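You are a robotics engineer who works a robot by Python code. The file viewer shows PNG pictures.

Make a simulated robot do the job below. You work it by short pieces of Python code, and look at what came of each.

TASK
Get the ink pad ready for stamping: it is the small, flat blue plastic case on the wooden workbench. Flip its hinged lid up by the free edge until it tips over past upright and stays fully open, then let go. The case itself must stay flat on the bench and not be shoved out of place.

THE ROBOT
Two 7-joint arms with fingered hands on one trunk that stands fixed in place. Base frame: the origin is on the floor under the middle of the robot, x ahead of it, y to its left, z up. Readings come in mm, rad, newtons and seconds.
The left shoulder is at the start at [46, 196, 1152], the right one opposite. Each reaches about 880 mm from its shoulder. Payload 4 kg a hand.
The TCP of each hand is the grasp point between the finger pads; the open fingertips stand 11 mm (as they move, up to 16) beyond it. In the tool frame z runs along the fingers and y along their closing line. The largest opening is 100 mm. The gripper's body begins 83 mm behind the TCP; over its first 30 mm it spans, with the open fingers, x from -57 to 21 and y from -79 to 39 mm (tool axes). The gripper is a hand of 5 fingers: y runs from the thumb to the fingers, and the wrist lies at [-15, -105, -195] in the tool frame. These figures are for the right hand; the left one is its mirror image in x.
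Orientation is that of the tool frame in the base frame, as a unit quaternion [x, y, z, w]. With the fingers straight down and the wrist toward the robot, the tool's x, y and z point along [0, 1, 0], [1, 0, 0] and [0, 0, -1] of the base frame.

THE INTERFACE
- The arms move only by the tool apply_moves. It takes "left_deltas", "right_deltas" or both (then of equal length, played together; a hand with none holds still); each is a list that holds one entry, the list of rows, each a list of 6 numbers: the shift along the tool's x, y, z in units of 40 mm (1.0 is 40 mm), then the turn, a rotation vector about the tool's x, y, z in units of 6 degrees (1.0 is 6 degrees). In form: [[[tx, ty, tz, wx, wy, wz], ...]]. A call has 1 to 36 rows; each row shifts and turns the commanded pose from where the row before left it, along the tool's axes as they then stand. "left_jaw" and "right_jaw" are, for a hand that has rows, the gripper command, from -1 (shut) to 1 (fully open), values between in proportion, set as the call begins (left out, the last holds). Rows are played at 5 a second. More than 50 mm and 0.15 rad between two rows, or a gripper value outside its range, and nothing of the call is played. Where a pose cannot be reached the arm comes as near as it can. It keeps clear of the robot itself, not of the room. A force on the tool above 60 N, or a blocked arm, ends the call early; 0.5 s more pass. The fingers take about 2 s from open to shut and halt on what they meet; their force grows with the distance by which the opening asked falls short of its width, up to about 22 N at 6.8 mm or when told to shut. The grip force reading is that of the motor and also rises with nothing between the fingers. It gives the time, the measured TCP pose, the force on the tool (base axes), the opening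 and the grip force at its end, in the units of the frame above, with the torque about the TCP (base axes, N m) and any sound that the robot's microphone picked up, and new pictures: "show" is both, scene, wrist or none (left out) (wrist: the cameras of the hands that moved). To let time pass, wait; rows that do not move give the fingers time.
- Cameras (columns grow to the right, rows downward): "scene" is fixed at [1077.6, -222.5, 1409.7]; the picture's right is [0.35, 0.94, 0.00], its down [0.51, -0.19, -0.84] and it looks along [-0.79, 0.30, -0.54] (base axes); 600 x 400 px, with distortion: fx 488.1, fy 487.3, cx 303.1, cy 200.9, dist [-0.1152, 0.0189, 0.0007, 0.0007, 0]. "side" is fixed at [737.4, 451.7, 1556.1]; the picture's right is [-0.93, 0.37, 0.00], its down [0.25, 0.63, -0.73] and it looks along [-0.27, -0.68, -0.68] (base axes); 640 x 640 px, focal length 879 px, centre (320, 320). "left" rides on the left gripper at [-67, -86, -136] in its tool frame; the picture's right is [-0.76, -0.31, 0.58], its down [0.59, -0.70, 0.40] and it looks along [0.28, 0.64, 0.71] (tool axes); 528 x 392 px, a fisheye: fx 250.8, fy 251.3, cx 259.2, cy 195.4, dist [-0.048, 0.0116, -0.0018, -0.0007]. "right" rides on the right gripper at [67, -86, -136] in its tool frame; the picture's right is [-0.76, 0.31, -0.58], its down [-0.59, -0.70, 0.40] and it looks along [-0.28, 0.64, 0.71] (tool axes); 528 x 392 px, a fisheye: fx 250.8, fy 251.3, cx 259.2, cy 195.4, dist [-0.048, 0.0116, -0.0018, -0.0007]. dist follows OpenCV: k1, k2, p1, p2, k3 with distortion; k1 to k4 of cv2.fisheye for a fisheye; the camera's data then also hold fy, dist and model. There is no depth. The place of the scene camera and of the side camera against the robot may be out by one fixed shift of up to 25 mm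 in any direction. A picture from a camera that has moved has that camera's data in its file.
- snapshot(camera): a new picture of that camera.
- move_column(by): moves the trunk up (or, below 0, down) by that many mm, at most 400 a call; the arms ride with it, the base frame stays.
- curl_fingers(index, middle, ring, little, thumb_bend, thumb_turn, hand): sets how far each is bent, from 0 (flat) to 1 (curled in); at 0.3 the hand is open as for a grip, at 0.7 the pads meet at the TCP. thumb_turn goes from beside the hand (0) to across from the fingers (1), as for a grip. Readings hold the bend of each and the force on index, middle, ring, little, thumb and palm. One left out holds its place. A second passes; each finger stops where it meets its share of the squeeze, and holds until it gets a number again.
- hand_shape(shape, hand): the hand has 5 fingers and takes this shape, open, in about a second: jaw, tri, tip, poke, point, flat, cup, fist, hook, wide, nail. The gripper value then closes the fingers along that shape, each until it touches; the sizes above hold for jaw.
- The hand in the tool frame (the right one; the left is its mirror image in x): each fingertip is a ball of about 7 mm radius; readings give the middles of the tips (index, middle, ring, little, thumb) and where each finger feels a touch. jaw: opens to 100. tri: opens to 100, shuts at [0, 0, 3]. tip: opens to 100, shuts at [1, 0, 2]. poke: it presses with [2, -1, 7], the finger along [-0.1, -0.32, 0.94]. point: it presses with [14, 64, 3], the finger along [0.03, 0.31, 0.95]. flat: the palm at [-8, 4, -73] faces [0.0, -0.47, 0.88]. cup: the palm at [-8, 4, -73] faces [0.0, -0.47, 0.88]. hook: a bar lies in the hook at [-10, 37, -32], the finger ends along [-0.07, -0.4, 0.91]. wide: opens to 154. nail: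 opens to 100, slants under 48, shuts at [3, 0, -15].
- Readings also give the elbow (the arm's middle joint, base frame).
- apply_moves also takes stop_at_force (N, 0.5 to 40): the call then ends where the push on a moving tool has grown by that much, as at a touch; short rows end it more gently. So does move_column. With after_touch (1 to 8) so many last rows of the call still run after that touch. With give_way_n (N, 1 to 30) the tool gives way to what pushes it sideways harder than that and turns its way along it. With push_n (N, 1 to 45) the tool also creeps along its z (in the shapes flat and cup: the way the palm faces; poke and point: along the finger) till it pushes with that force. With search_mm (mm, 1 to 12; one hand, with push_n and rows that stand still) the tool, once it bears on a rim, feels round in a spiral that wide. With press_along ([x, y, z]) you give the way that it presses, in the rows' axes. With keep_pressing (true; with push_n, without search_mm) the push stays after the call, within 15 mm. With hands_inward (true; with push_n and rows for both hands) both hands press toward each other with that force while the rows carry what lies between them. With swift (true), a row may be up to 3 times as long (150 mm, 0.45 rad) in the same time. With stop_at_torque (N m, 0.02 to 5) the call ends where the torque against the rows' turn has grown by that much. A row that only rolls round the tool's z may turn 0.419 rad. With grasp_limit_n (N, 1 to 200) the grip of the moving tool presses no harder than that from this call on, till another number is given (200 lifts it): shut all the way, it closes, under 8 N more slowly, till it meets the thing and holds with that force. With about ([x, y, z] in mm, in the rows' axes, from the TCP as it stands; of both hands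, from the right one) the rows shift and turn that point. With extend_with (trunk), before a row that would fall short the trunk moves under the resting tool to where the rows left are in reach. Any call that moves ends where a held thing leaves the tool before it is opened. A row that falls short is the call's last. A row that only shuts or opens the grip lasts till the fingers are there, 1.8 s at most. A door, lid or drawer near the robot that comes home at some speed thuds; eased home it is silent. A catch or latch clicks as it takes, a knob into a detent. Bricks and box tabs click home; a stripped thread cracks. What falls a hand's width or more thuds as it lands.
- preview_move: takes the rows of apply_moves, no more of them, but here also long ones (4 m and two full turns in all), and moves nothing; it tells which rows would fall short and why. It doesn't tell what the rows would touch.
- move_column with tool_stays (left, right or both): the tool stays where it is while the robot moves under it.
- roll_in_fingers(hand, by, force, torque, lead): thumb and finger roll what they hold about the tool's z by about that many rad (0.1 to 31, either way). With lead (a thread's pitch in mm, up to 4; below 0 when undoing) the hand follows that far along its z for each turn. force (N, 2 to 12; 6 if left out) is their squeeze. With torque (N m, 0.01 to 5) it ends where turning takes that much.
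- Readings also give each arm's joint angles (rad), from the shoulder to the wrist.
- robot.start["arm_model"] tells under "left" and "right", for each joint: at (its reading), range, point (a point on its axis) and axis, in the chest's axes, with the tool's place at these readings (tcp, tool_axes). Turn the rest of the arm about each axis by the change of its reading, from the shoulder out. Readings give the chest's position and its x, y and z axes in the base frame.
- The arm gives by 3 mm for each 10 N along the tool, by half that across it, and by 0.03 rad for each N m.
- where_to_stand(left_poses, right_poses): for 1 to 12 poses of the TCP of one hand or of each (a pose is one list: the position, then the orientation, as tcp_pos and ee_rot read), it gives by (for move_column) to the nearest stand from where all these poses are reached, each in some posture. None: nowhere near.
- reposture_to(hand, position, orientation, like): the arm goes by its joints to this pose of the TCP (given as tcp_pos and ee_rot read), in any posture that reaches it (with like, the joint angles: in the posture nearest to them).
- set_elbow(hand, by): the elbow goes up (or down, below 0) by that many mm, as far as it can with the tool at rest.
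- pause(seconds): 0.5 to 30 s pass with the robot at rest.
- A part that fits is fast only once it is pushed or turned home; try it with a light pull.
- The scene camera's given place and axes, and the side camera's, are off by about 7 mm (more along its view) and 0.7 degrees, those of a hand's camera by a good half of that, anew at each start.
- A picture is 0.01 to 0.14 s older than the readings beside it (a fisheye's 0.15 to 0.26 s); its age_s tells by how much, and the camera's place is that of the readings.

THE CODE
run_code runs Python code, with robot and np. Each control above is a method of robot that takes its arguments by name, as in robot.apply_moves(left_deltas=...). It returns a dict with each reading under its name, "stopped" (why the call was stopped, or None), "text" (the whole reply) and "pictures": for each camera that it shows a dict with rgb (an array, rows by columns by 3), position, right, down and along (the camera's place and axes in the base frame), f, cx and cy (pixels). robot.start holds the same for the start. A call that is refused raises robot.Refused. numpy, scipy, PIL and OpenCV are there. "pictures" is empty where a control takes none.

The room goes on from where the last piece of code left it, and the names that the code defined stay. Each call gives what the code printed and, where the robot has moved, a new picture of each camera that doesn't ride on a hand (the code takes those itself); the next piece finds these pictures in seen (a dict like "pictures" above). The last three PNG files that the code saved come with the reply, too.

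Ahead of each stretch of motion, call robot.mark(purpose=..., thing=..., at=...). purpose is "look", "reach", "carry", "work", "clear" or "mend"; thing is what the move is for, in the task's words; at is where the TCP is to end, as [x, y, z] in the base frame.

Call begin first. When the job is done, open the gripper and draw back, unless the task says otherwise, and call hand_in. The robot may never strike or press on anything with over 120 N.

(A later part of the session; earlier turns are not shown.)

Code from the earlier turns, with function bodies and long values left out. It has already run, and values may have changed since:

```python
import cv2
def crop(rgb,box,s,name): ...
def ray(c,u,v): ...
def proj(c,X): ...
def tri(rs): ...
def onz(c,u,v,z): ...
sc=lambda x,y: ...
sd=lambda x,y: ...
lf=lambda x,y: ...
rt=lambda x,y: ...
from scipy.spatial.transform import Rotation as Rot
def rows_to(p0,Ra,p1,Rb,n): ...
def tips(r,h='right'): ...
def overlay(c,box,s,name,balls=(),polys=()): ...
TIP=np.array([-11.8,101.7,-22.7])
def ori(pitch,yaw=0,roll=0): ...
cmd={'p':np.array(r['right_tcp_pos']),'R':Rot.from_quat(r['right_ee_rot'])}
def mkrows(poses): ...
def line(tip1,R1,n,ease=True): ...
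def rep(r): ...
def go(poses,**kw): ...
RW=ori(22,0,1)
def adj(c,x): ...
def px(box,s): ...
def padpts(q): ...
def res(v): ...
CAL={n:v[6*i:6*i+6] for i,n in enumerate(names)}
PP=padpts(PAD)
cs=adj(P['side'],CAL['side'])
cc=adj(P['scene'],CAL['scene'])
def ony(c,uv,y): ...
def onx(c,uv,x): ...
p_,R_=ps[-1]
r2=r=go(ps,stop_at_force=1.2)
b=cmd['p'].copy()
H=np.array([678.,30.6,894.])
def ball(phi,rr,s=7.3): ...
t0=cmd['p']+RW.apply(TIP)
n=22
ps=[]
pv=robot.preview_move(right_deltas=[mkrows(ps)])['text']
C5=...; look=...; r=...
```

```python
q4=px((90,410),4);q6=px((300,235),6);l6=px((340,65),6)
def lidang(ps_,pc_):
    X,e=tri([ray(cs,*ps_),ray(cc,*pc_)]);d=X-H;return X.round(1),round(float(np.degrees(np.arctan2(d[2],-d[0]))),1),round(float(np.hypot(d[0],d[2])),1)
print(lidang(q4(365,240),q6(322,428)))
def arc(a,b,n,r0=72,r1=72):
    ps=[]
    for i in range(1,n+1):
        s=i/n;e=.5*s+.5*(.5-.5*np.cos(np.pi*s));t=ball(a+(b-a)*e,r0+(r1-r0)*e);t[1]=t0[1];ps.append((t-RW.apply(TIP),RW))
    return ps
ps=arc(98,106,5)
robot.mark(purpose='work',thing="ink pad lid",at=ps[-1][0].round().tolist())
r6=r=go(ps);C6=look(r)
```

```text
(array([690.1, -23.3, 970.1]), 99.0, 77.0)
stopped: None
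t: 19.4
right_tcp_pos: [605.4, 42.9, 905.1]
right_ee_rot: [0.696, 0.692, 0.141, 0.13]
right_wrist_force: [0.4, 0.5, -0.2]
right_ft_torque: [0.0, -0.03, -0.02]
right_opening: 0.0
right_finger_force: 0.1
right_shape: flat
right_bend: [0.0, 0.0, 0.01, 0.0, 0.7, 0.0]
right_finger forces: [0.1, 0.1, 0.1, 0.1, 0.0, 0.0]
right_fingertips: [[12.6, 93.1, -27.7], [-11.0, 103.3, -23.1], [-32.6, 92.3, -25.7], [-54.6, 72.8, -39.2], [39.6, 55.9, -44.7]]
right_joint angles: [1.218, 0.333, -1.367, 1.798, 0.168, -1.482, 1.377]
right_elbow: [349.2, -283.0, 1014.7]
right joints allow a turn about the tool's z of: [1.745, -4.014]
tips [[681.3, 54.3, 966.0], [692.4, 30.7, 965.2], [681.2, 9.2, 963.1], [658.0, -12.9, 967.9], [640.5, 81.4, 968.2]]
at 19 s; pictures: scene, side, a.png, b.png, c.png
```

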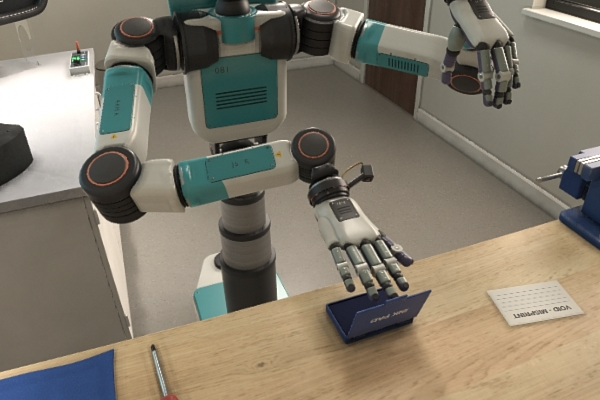

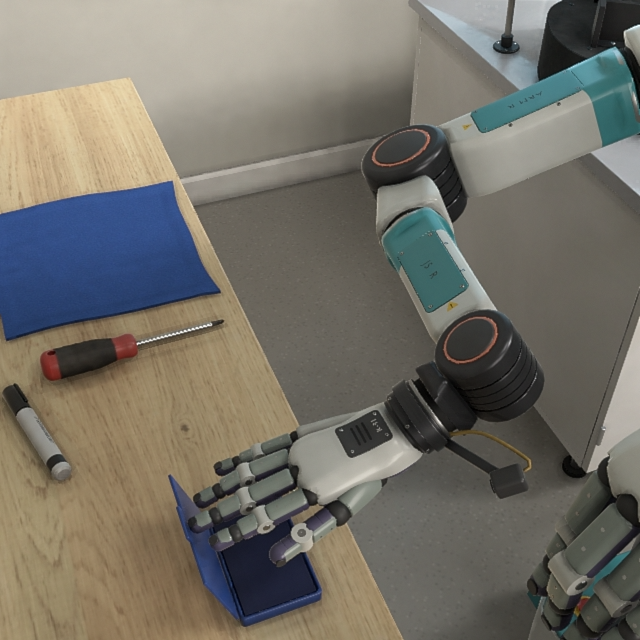

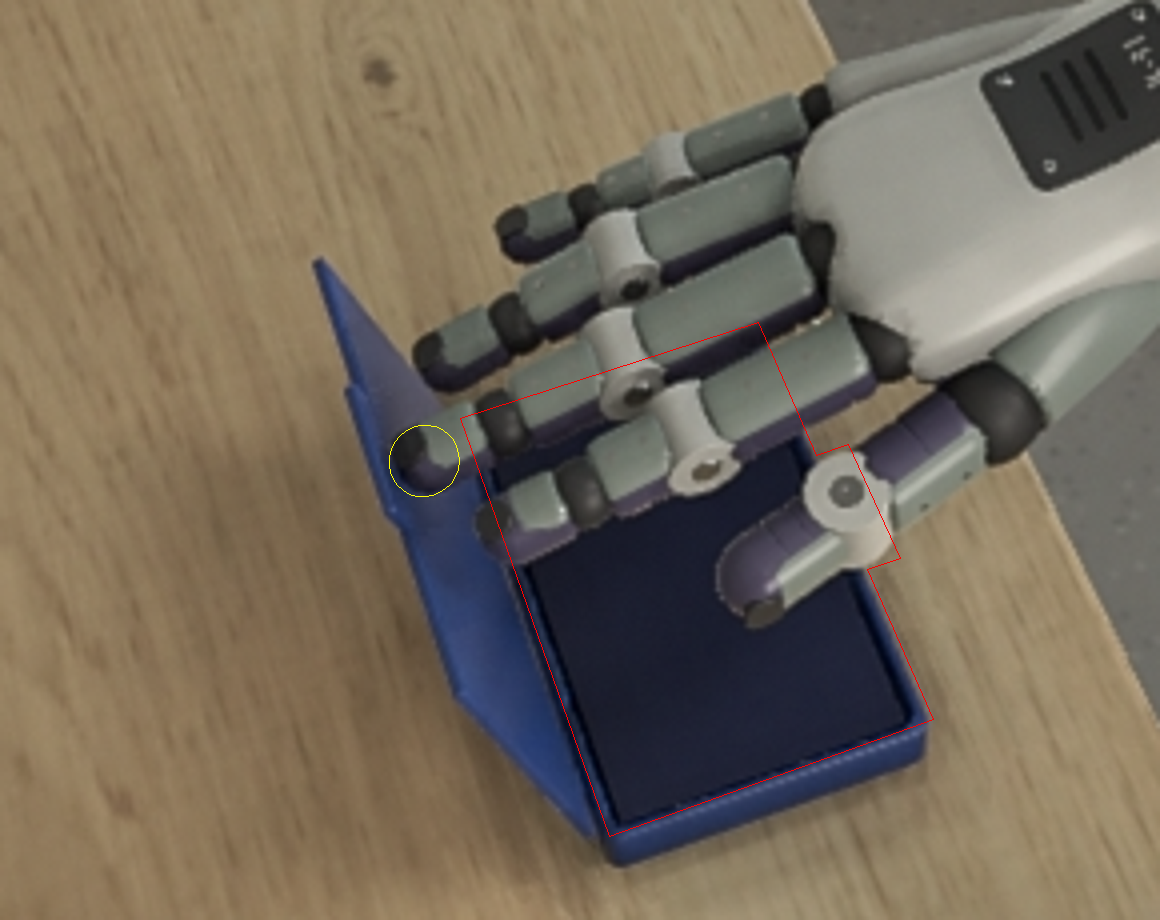

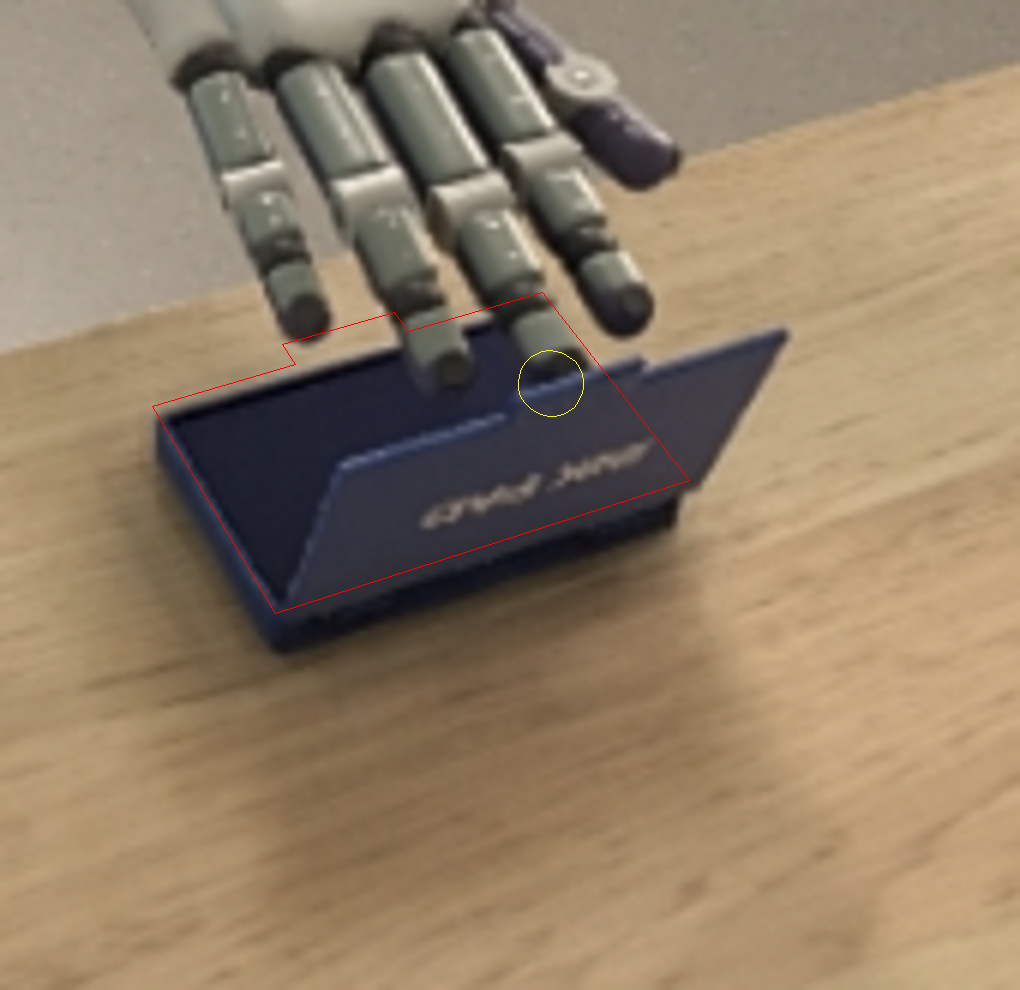

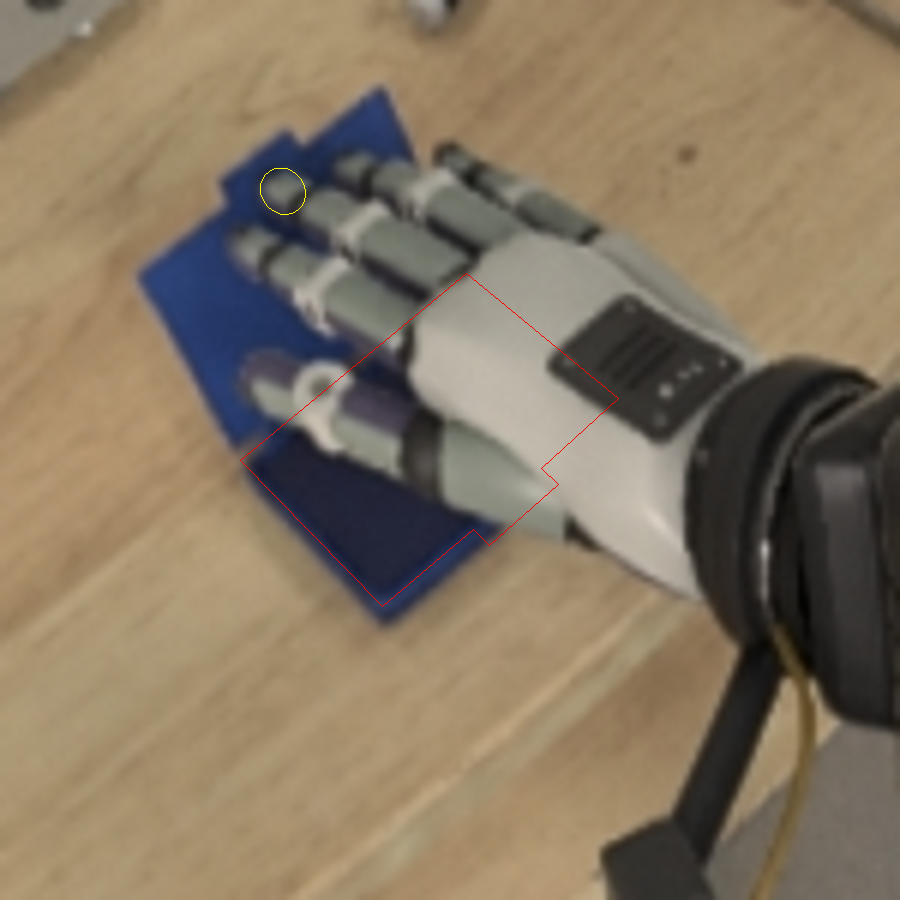

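```python
print(lidang(q4(318,261),q6(343,464)))
ps=arc(106,113,4)
robot.mark(purpose='work',thing="ink pad lid",at=ps[-1][0].round().tolist())
r7=r=go(ps);C7=look(r)
```

```text
(array([700.2, -22.9, 968.6]), 106.6, 77.9)
stopped: None
t: 20.6
right_tcp_pos: [615.1, 43.0, 902.7]
right_ee_rot: [0.696, 0.692, 0.141, 0.13]
right_wrist_force: [0.8, 0.4, 0.4]
right_ft_torque: [0.0, 0.02, -0.01]
right_opening: 0.0
right_finger_force: 0.2
right_shape: flat
right_bend: [0.0, 0.0, 0.01, 0.0, 0.7, 0.0]
right_finger forces: [0.1, 0.1, 0.0, 0.0, 0.1, 0.1]
right_fingertips: [[12.6, 93.1, -27.7], [-11.0, 103.3, -23.1], [-32.6, 92.3, -25.7], [-54.6, 72.8, -39.2], [39.6, 55.9, -44.7]]
right_joint angles: [1.218, 0.326, -1.363, 1.761, 0.168, -1.454, 1.37]
right_elbow: [350.0, -278.8, 1015.1]
right joints allow a turn about the tool's z of: [1.92, -4.014]
tips [[691.0, 54.4, 963.6], [702.1, 30.8, 962.8], [690.9, 9.3, 960.7], [667.7, -12.8, 965.5], [650.2, 81.5, 965.8]]
at 21 s; pictures: scene, side, a.png, b.png, c.png
```

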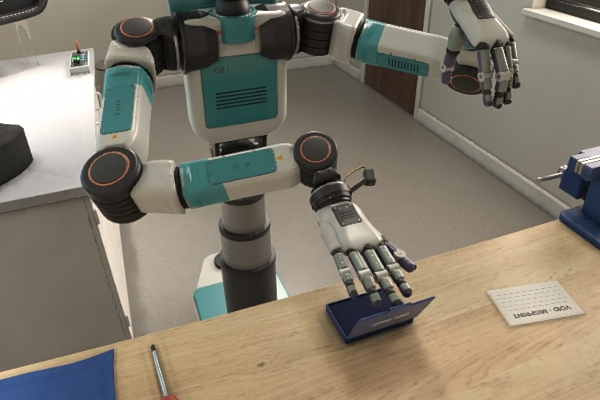

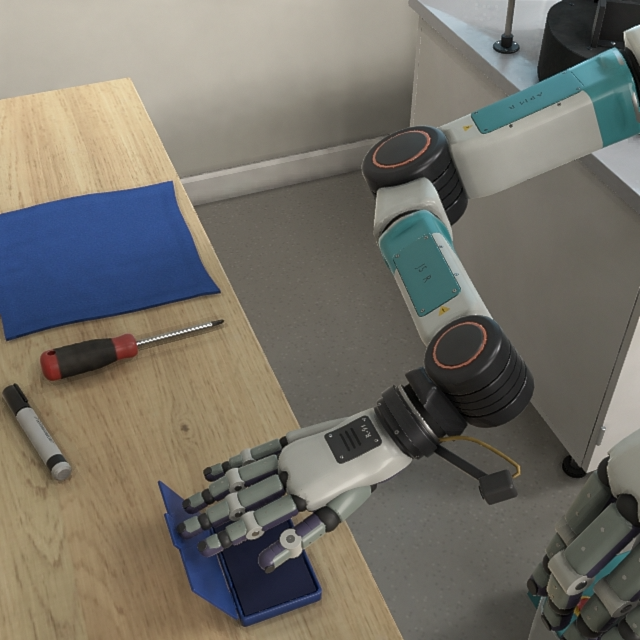

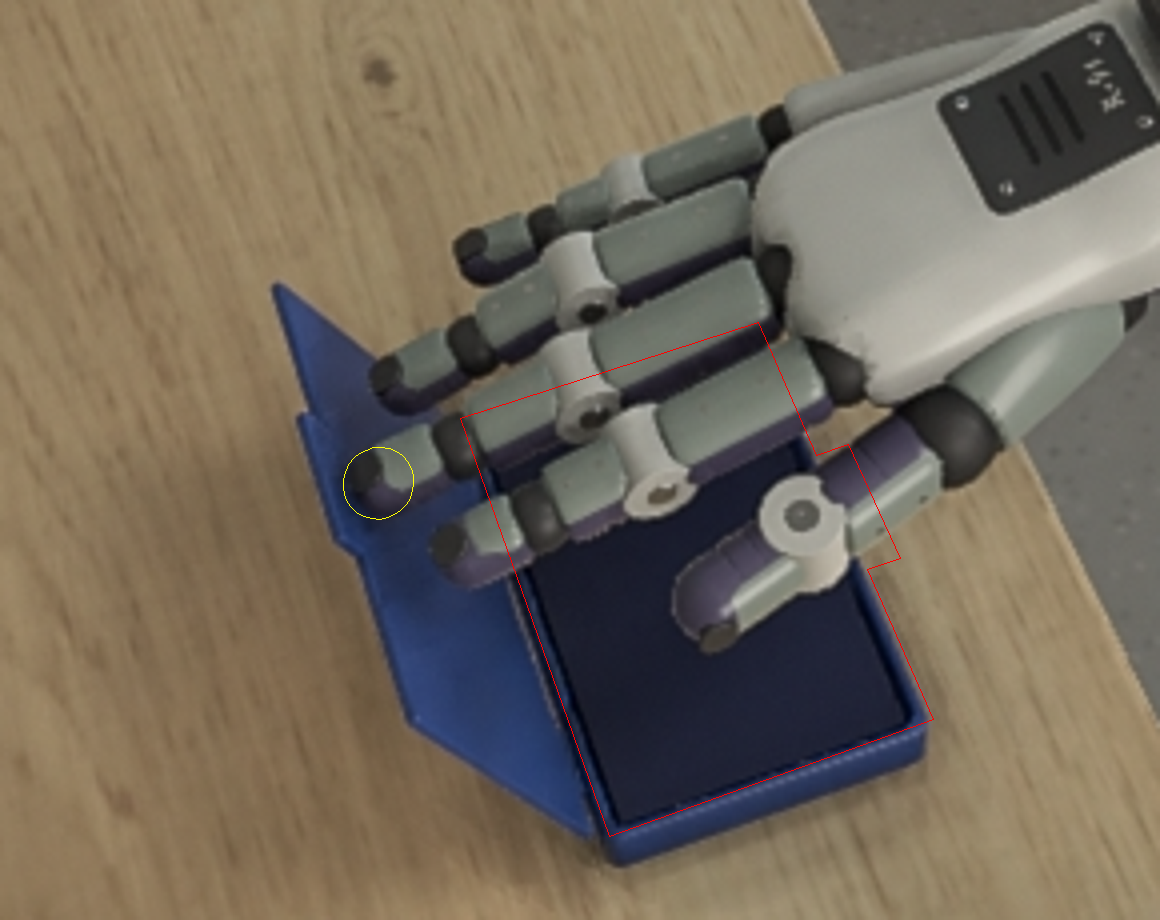

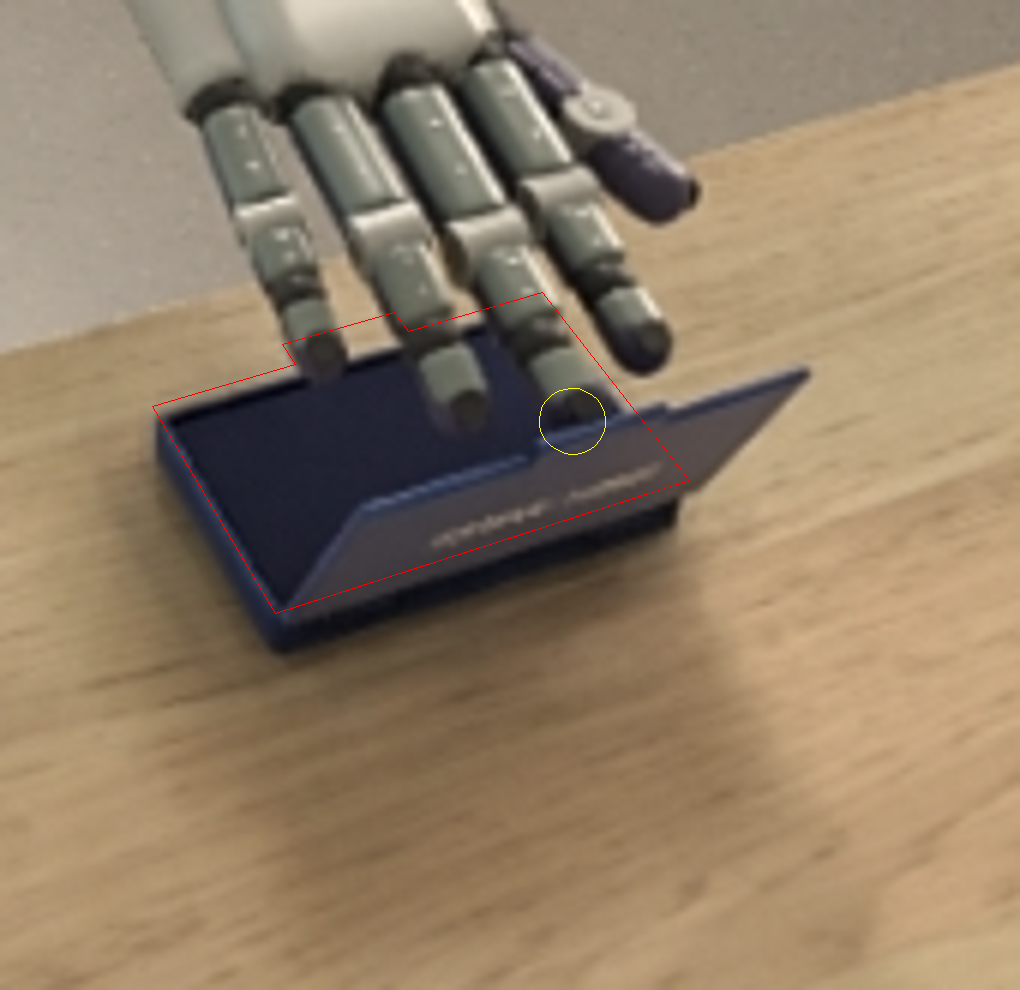

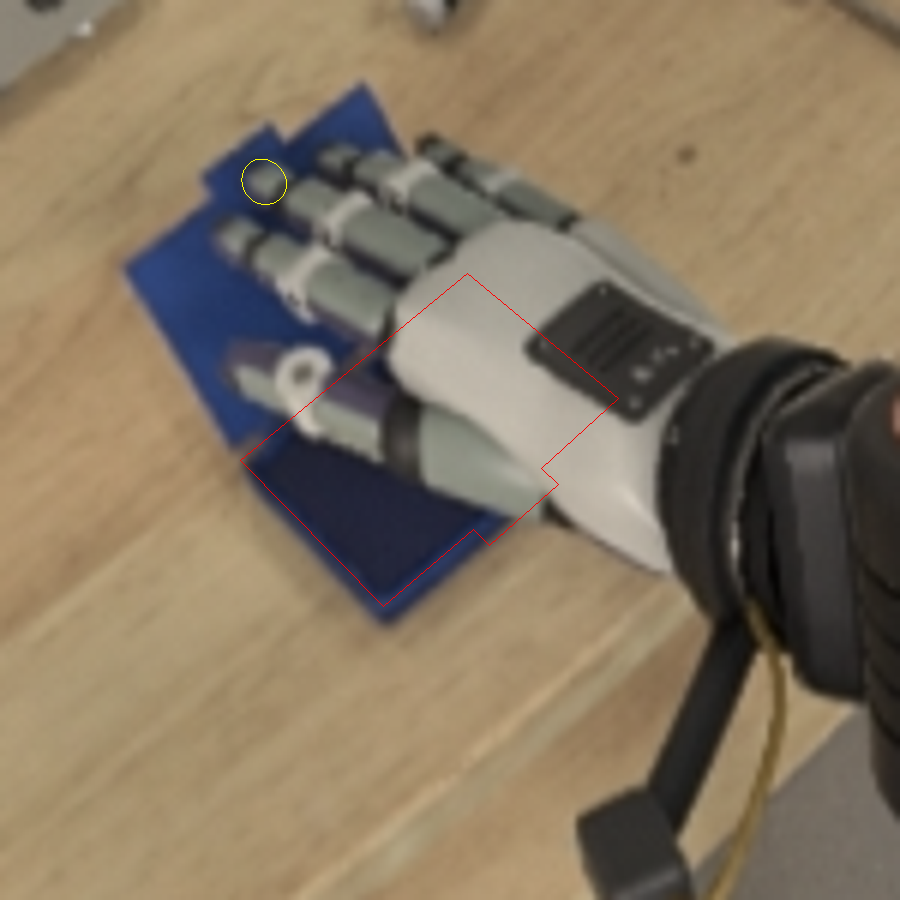

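```python
print(lidang(q4(276,286),q6(364,508)))
ps=arc(113,120,4)
robot.mark(purpose='work',thing="ink pad lid",at=ps[-1][0].round().tolist())
r8=r=go(ps);C8=look(r)
```

```text
(array([709.8, -22.6, 965. ]), 114.2, 77.8)
stopped: None
t: 21.7
right_tcp_pos: [622.5, 41.7, 900.3]
right_ee_rot: [0.696, 0.693, 0.141, 0.128]
right_wrist_force: [-0.1, 1.0, 0.2]
right_ft_torque: [0.01, -0.02, 0.01]
right_opening: 0.0
right_finger_force: 0.0
right_shape: flat
right_bend: [0.0, 0.0, 0.01, 0.0, 0.7, 0.0]
right_finger forces: [0.0, 0.1, 0.1, 0.0, 0.0, 0.1]
right_fingertips: [[12.6, 93.1, -27.7], [-11.0, 103.3, -23.1], [-32.6, 92.3, -25.7], [-54.6, 72.8, -39.2], [39.6, 55.9, -44.7]]
right_joint angles: [1.218, 0.321, -1.361, 1.73, 0.168, -1.429, 1.363]
right_elbow: [353.2, -273.8, 1016.0]
right joints allow a turn about the tool's z of: [1.047, -3.84]
tips [[698.5, 53.1, 961.0], [709.7, 29.5, 960.1], [698.5, 8.0, 958.0], [675.4, -14.1, 962.8], [657.7, 80.1, 963.4]]
at 22 s; pictures: scene, side, a.png, b.png, c.png
```

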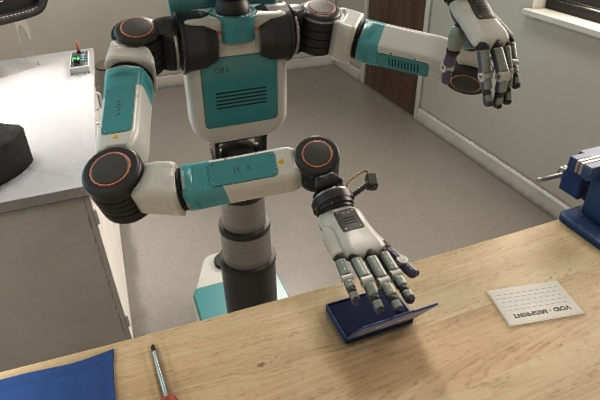

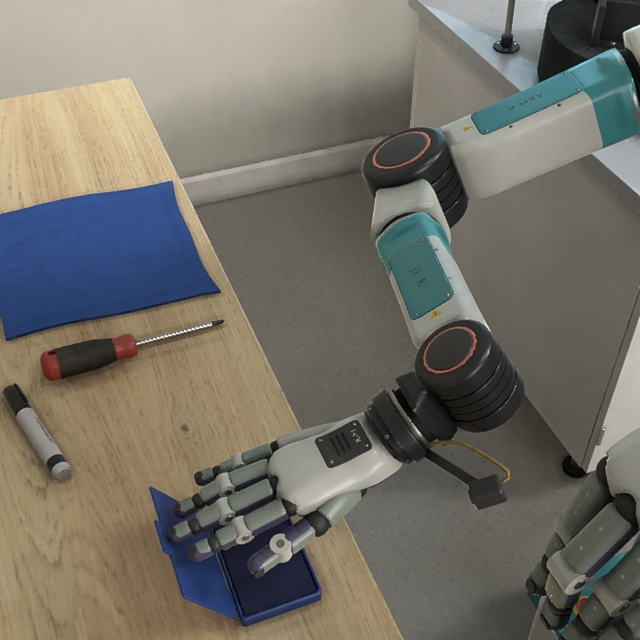

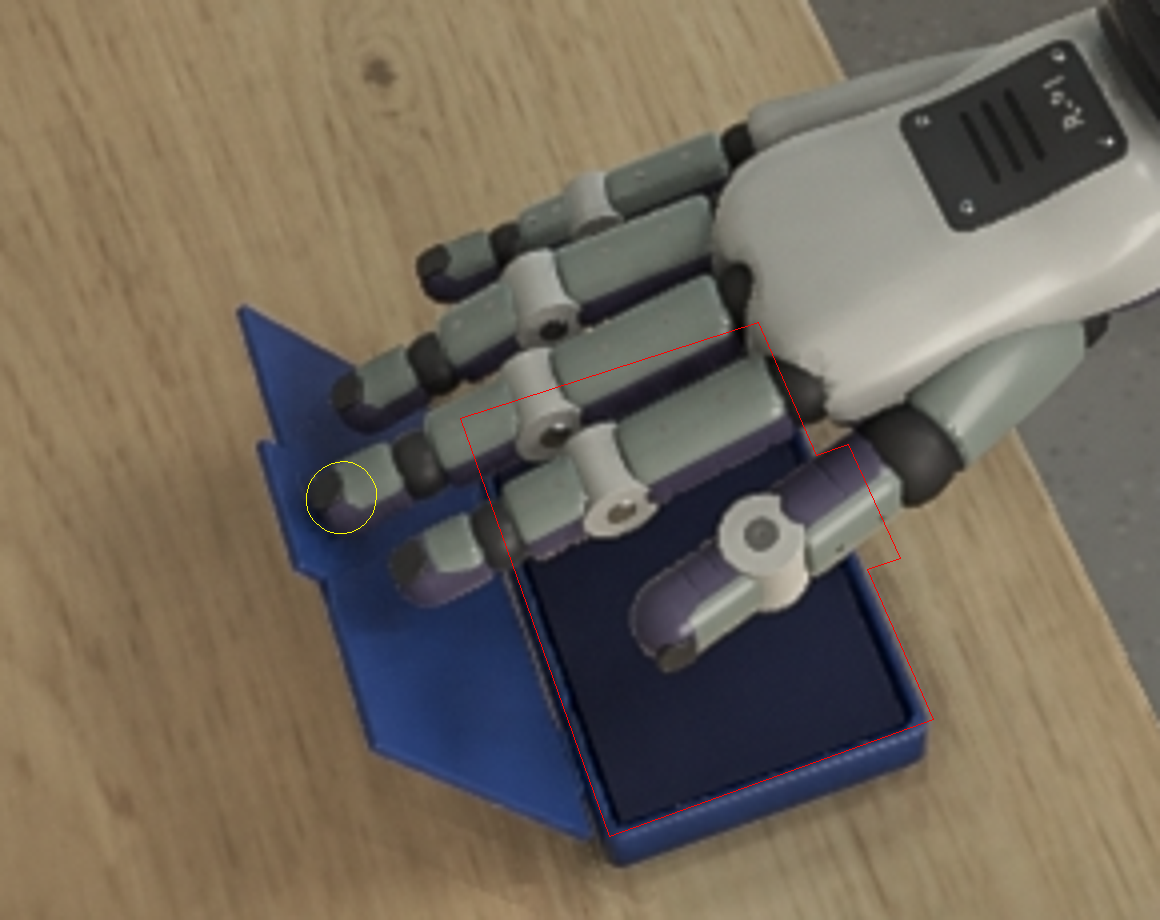

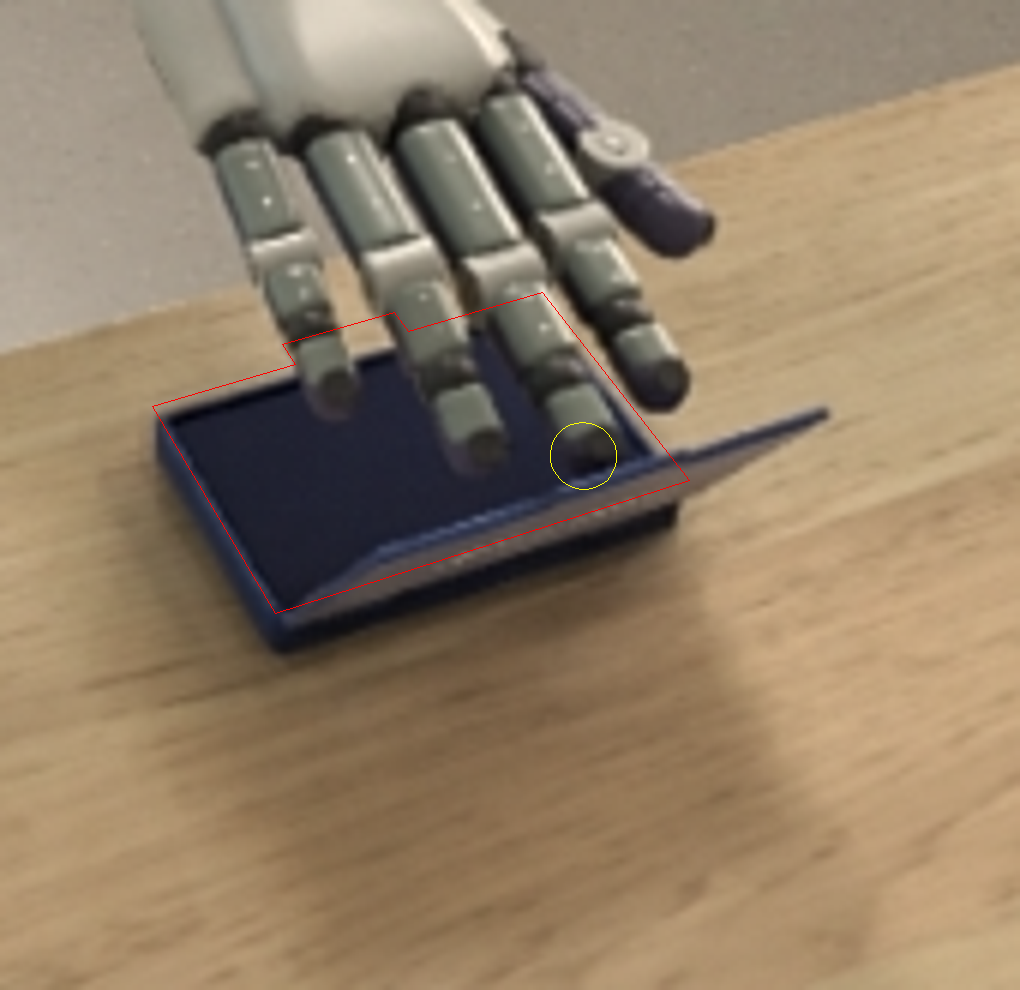

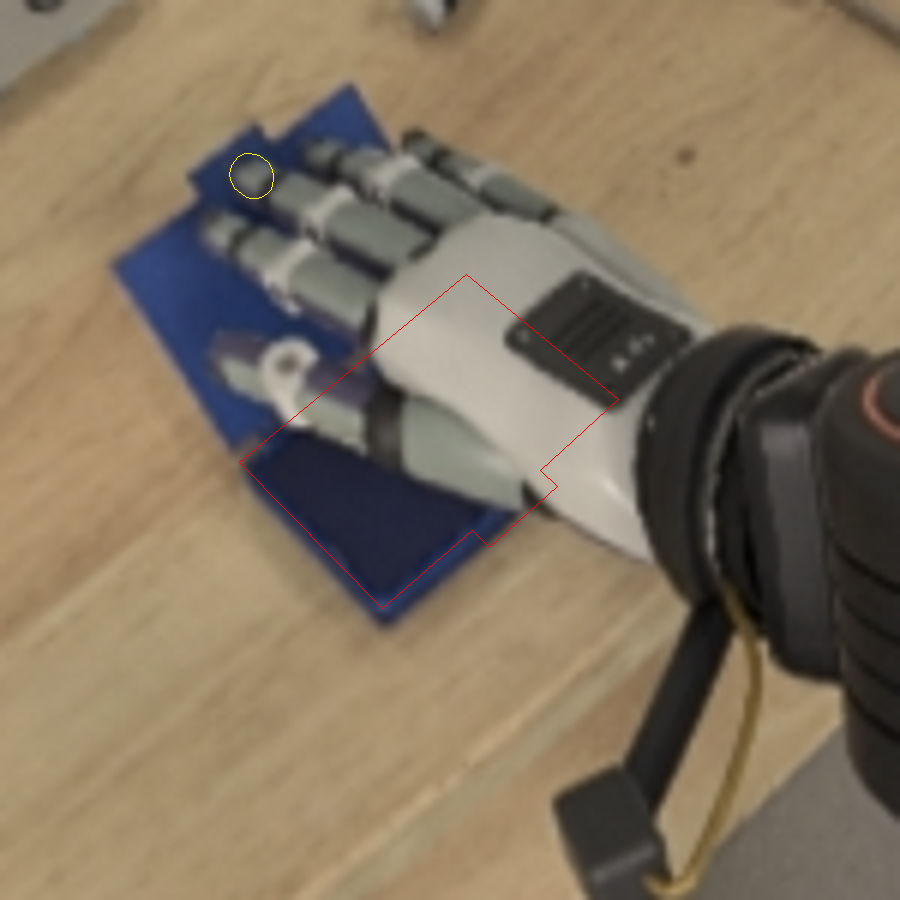

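```python
print(lidang(q4(241,309),q6(380,553)))
ps=arc(120,127,4)
robot.mark(purpose='work',thing="ink pad lid",at=ps[-1][0].round().tolist())
r9=r=go(ps);C9=look(r)
```

```text
(array([718.1, -22.9, 960.3]), 121.2, 77.4)
stopped: None
t: 22.8
right_tcp_pos: [630.6, 41.8, 895.8]
right_ee_rot: [0.695, 0.693, 0.142, 0.13]
right_wrist_force: [0.0, 0.4, -0.2]
right_ft_torque: [0.03, -0.01, 0.0]
right_opening: 0.0
right_finger_force: 0.0
right_shape: flat
right_bend: [0.0, 0.0, 0.01, 0.0, 0.7, 0.0]
right_finger forces: [0.0, 0.0, 0.1, 0.0, 0.0, 0.0]
right_fingertips: [[12.6, 93.1, -27.7], [-11.0, 103.3, -23.1], [-32.6, 92.3, -25.7], [-54.6, 72.8, -39.2], [39.6, 55.9, -44.7]]
right_joint angles: [1.234, 0.318, -1.381, 1.7, 0.178, -1.401, 1.374]
right_elbow: [352.3, -274.7, 1022.8]
right joints allow a turn about the tool's z of: [2.269, -1.222]
tips [[706.4, 53.4, 956.8], [717.5, 29.8, 956.0], [706.4, 8.2, 953.9], [683.2, -13.9, 958.6], [665.5, 80.3, 959.0]]
at 23 s; pictures: scene, side, a.png, b.png, c.png
```

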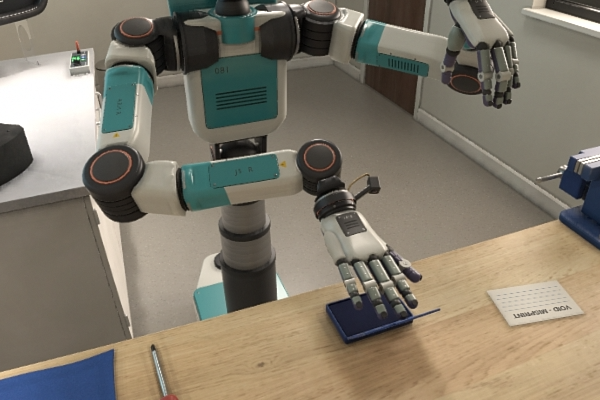

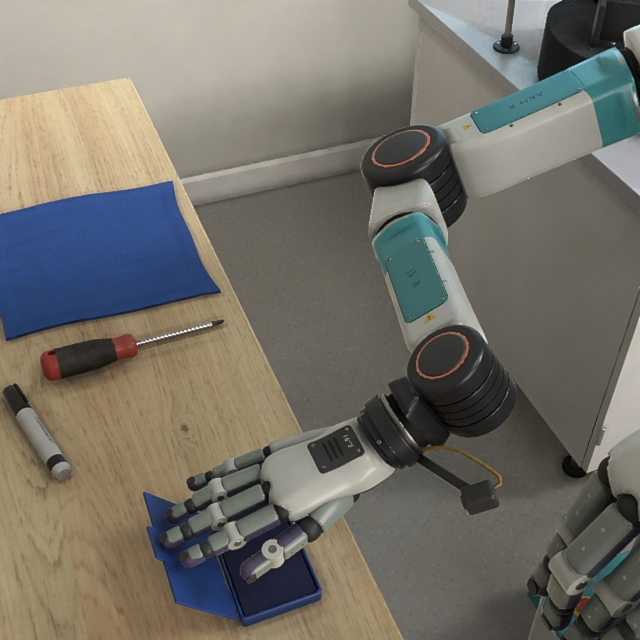

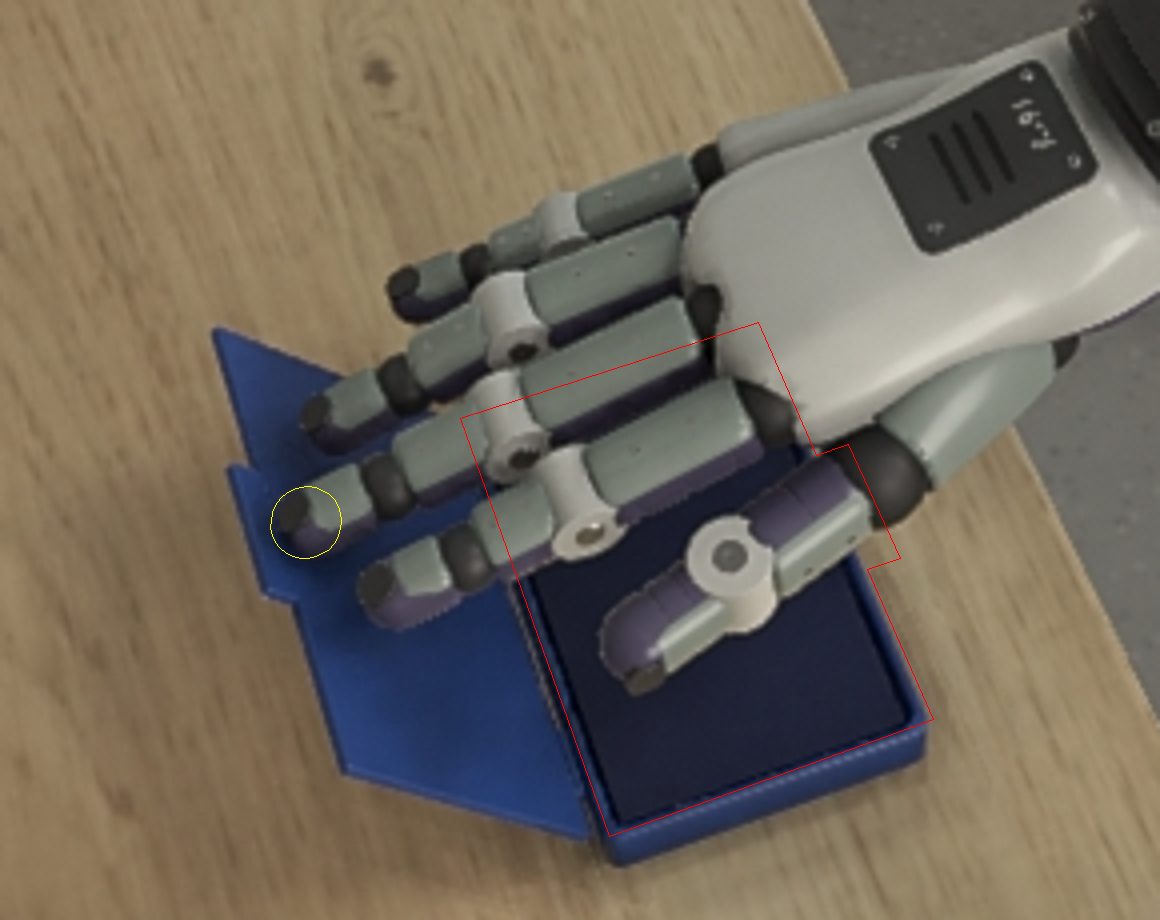

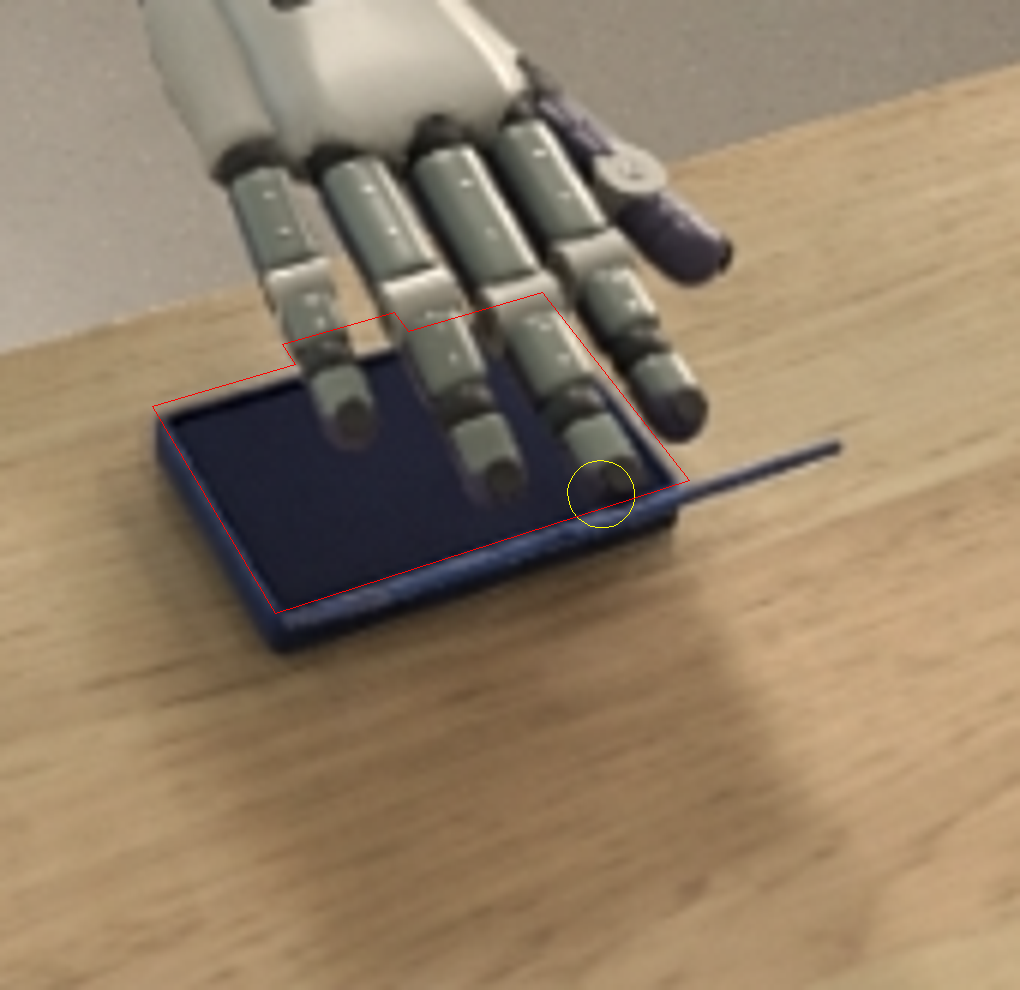

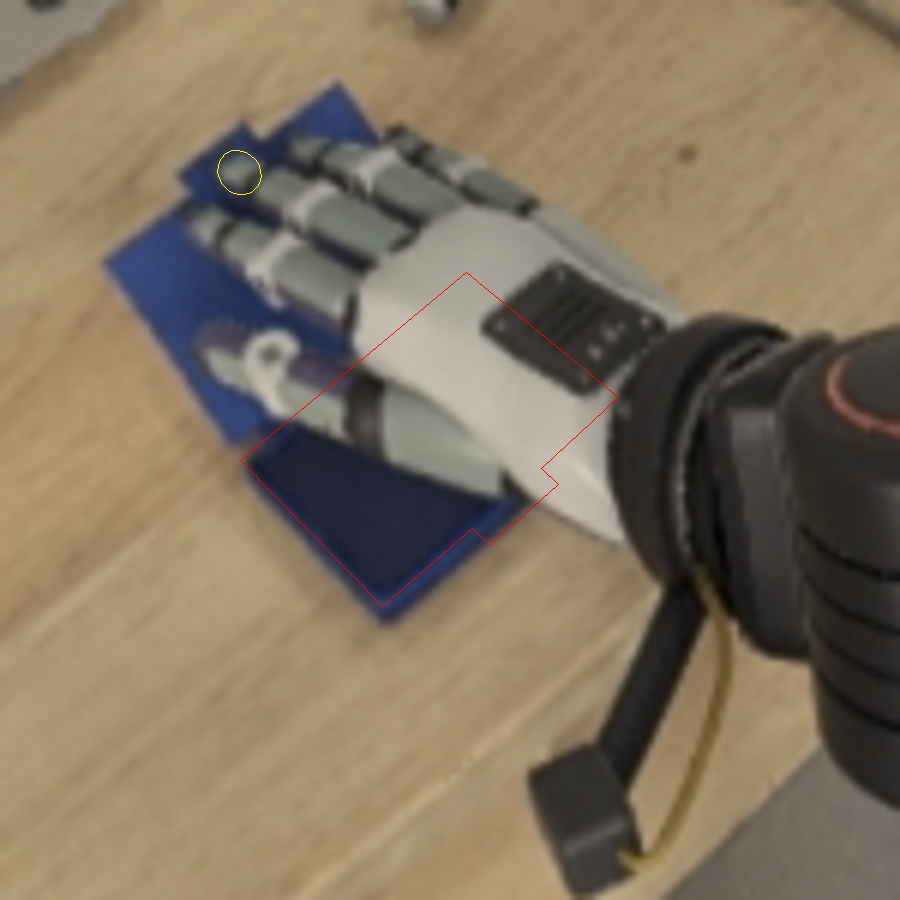

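```python
def basemove(C):
    out=[]
    for cam,box in [('side',(285,590,328,618)),('side',(243,612,270,630)),('scene',(322,300,336,322))]:
        g=lambda im:cv2.resize(cv2.cvtColor(im,cv2.COLOR_RGB2GRAY),None,fx=4,fy=4,interpolation=cv2.INTER_CUBIC)
        x0,y0,x1,y1=box;m=8
        t=g(C5[cam]['rgb'][y0:y1,x0:x1]);im=g(C[cam]['rgb'][y0-m:y1+m,x0-m:x1+m])
        _,mx,_,loc=cv2.minMaxLoc(cv2.matchTemplate(im,t,cv2.TM_CCOEFF_NORMED));out.append((loc[0]/4-m,loc[1]/4-m,round(mx,2)))
    return out
def lida(uv):
    X=ony(cs,uv,85.0);d=X-H;return X.round(1),round(float(np.degrees(np.arctan2(d[2],-d[0]))),1),round(float(np.hypot(d[0],d[2])),1)
print(basemove(C9),lida(q4(371,746)),lida(q4(343,769)))
ps=arc(127,135,5)
robot.mark(purpose='work',thing="ink pad lid",at=ps[-1][0].round().tolist())
r10=r=go(ps);C10=look(r);print(basemove(C10))
```

```text
[(0.0, 0.0, 1.0), (0.0, 0.0, 1.0), (0.0, 0.0, 1.0)] (array([718.2,  85. , 960. ]), 121.3, 77.3) (array([724.2,  85. , 955.4]), 126.9, 76.9)
stopped: None
t: 24.2
right_tcp_pos: [638.6, 44.9, 891.0]
right_ee_rot: [0.695, 0.693, 0.142, 0.13]
right_wrist_force: [-0.4, 0.5, -0.1]
right_ft_torque: [0.02, 0.01, 0.02]
right_opening: 0.0
right_finger_force: 0.0
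right_shape: flat
right_bend: [0.0, 0.0, 0.01, 0.0, 0.7, 0.0]
right_finger forces: [0.1, 0.0, 0.0, 0.1, 0.0, 0.0]
right_fingertips: [[12.6, 93.1, -27.7], [-11.0, 103.3, -23.1], [-32.6, 92.3, -25.7], [-54.6, 72.8, -39.2], [39.6, 55.9, -44.7]]
right_joint angles: [1.23, 0.305, -1.379, 1.658, 0.173, -1.372, 1.368]
right_elbow: [353.1, -269.6, 1016.7]
right joints allow a turn about the tool's z of: [2.269, -1.222]
tips [[714.4, 56.5, 952.0], [725.5, 32.9, 951.2], [714.4, 11.3, 949.1], [691.2, -10.8, 953.8], [673.5, 83.4, 954.2]]
[(0.0, 0.0, 1.0), (0.0, 0.0, 1.0), (0.0, 0.0, 1.0)]
at 24 s; pictures: scene, side, a.png, b.png, c.png
```

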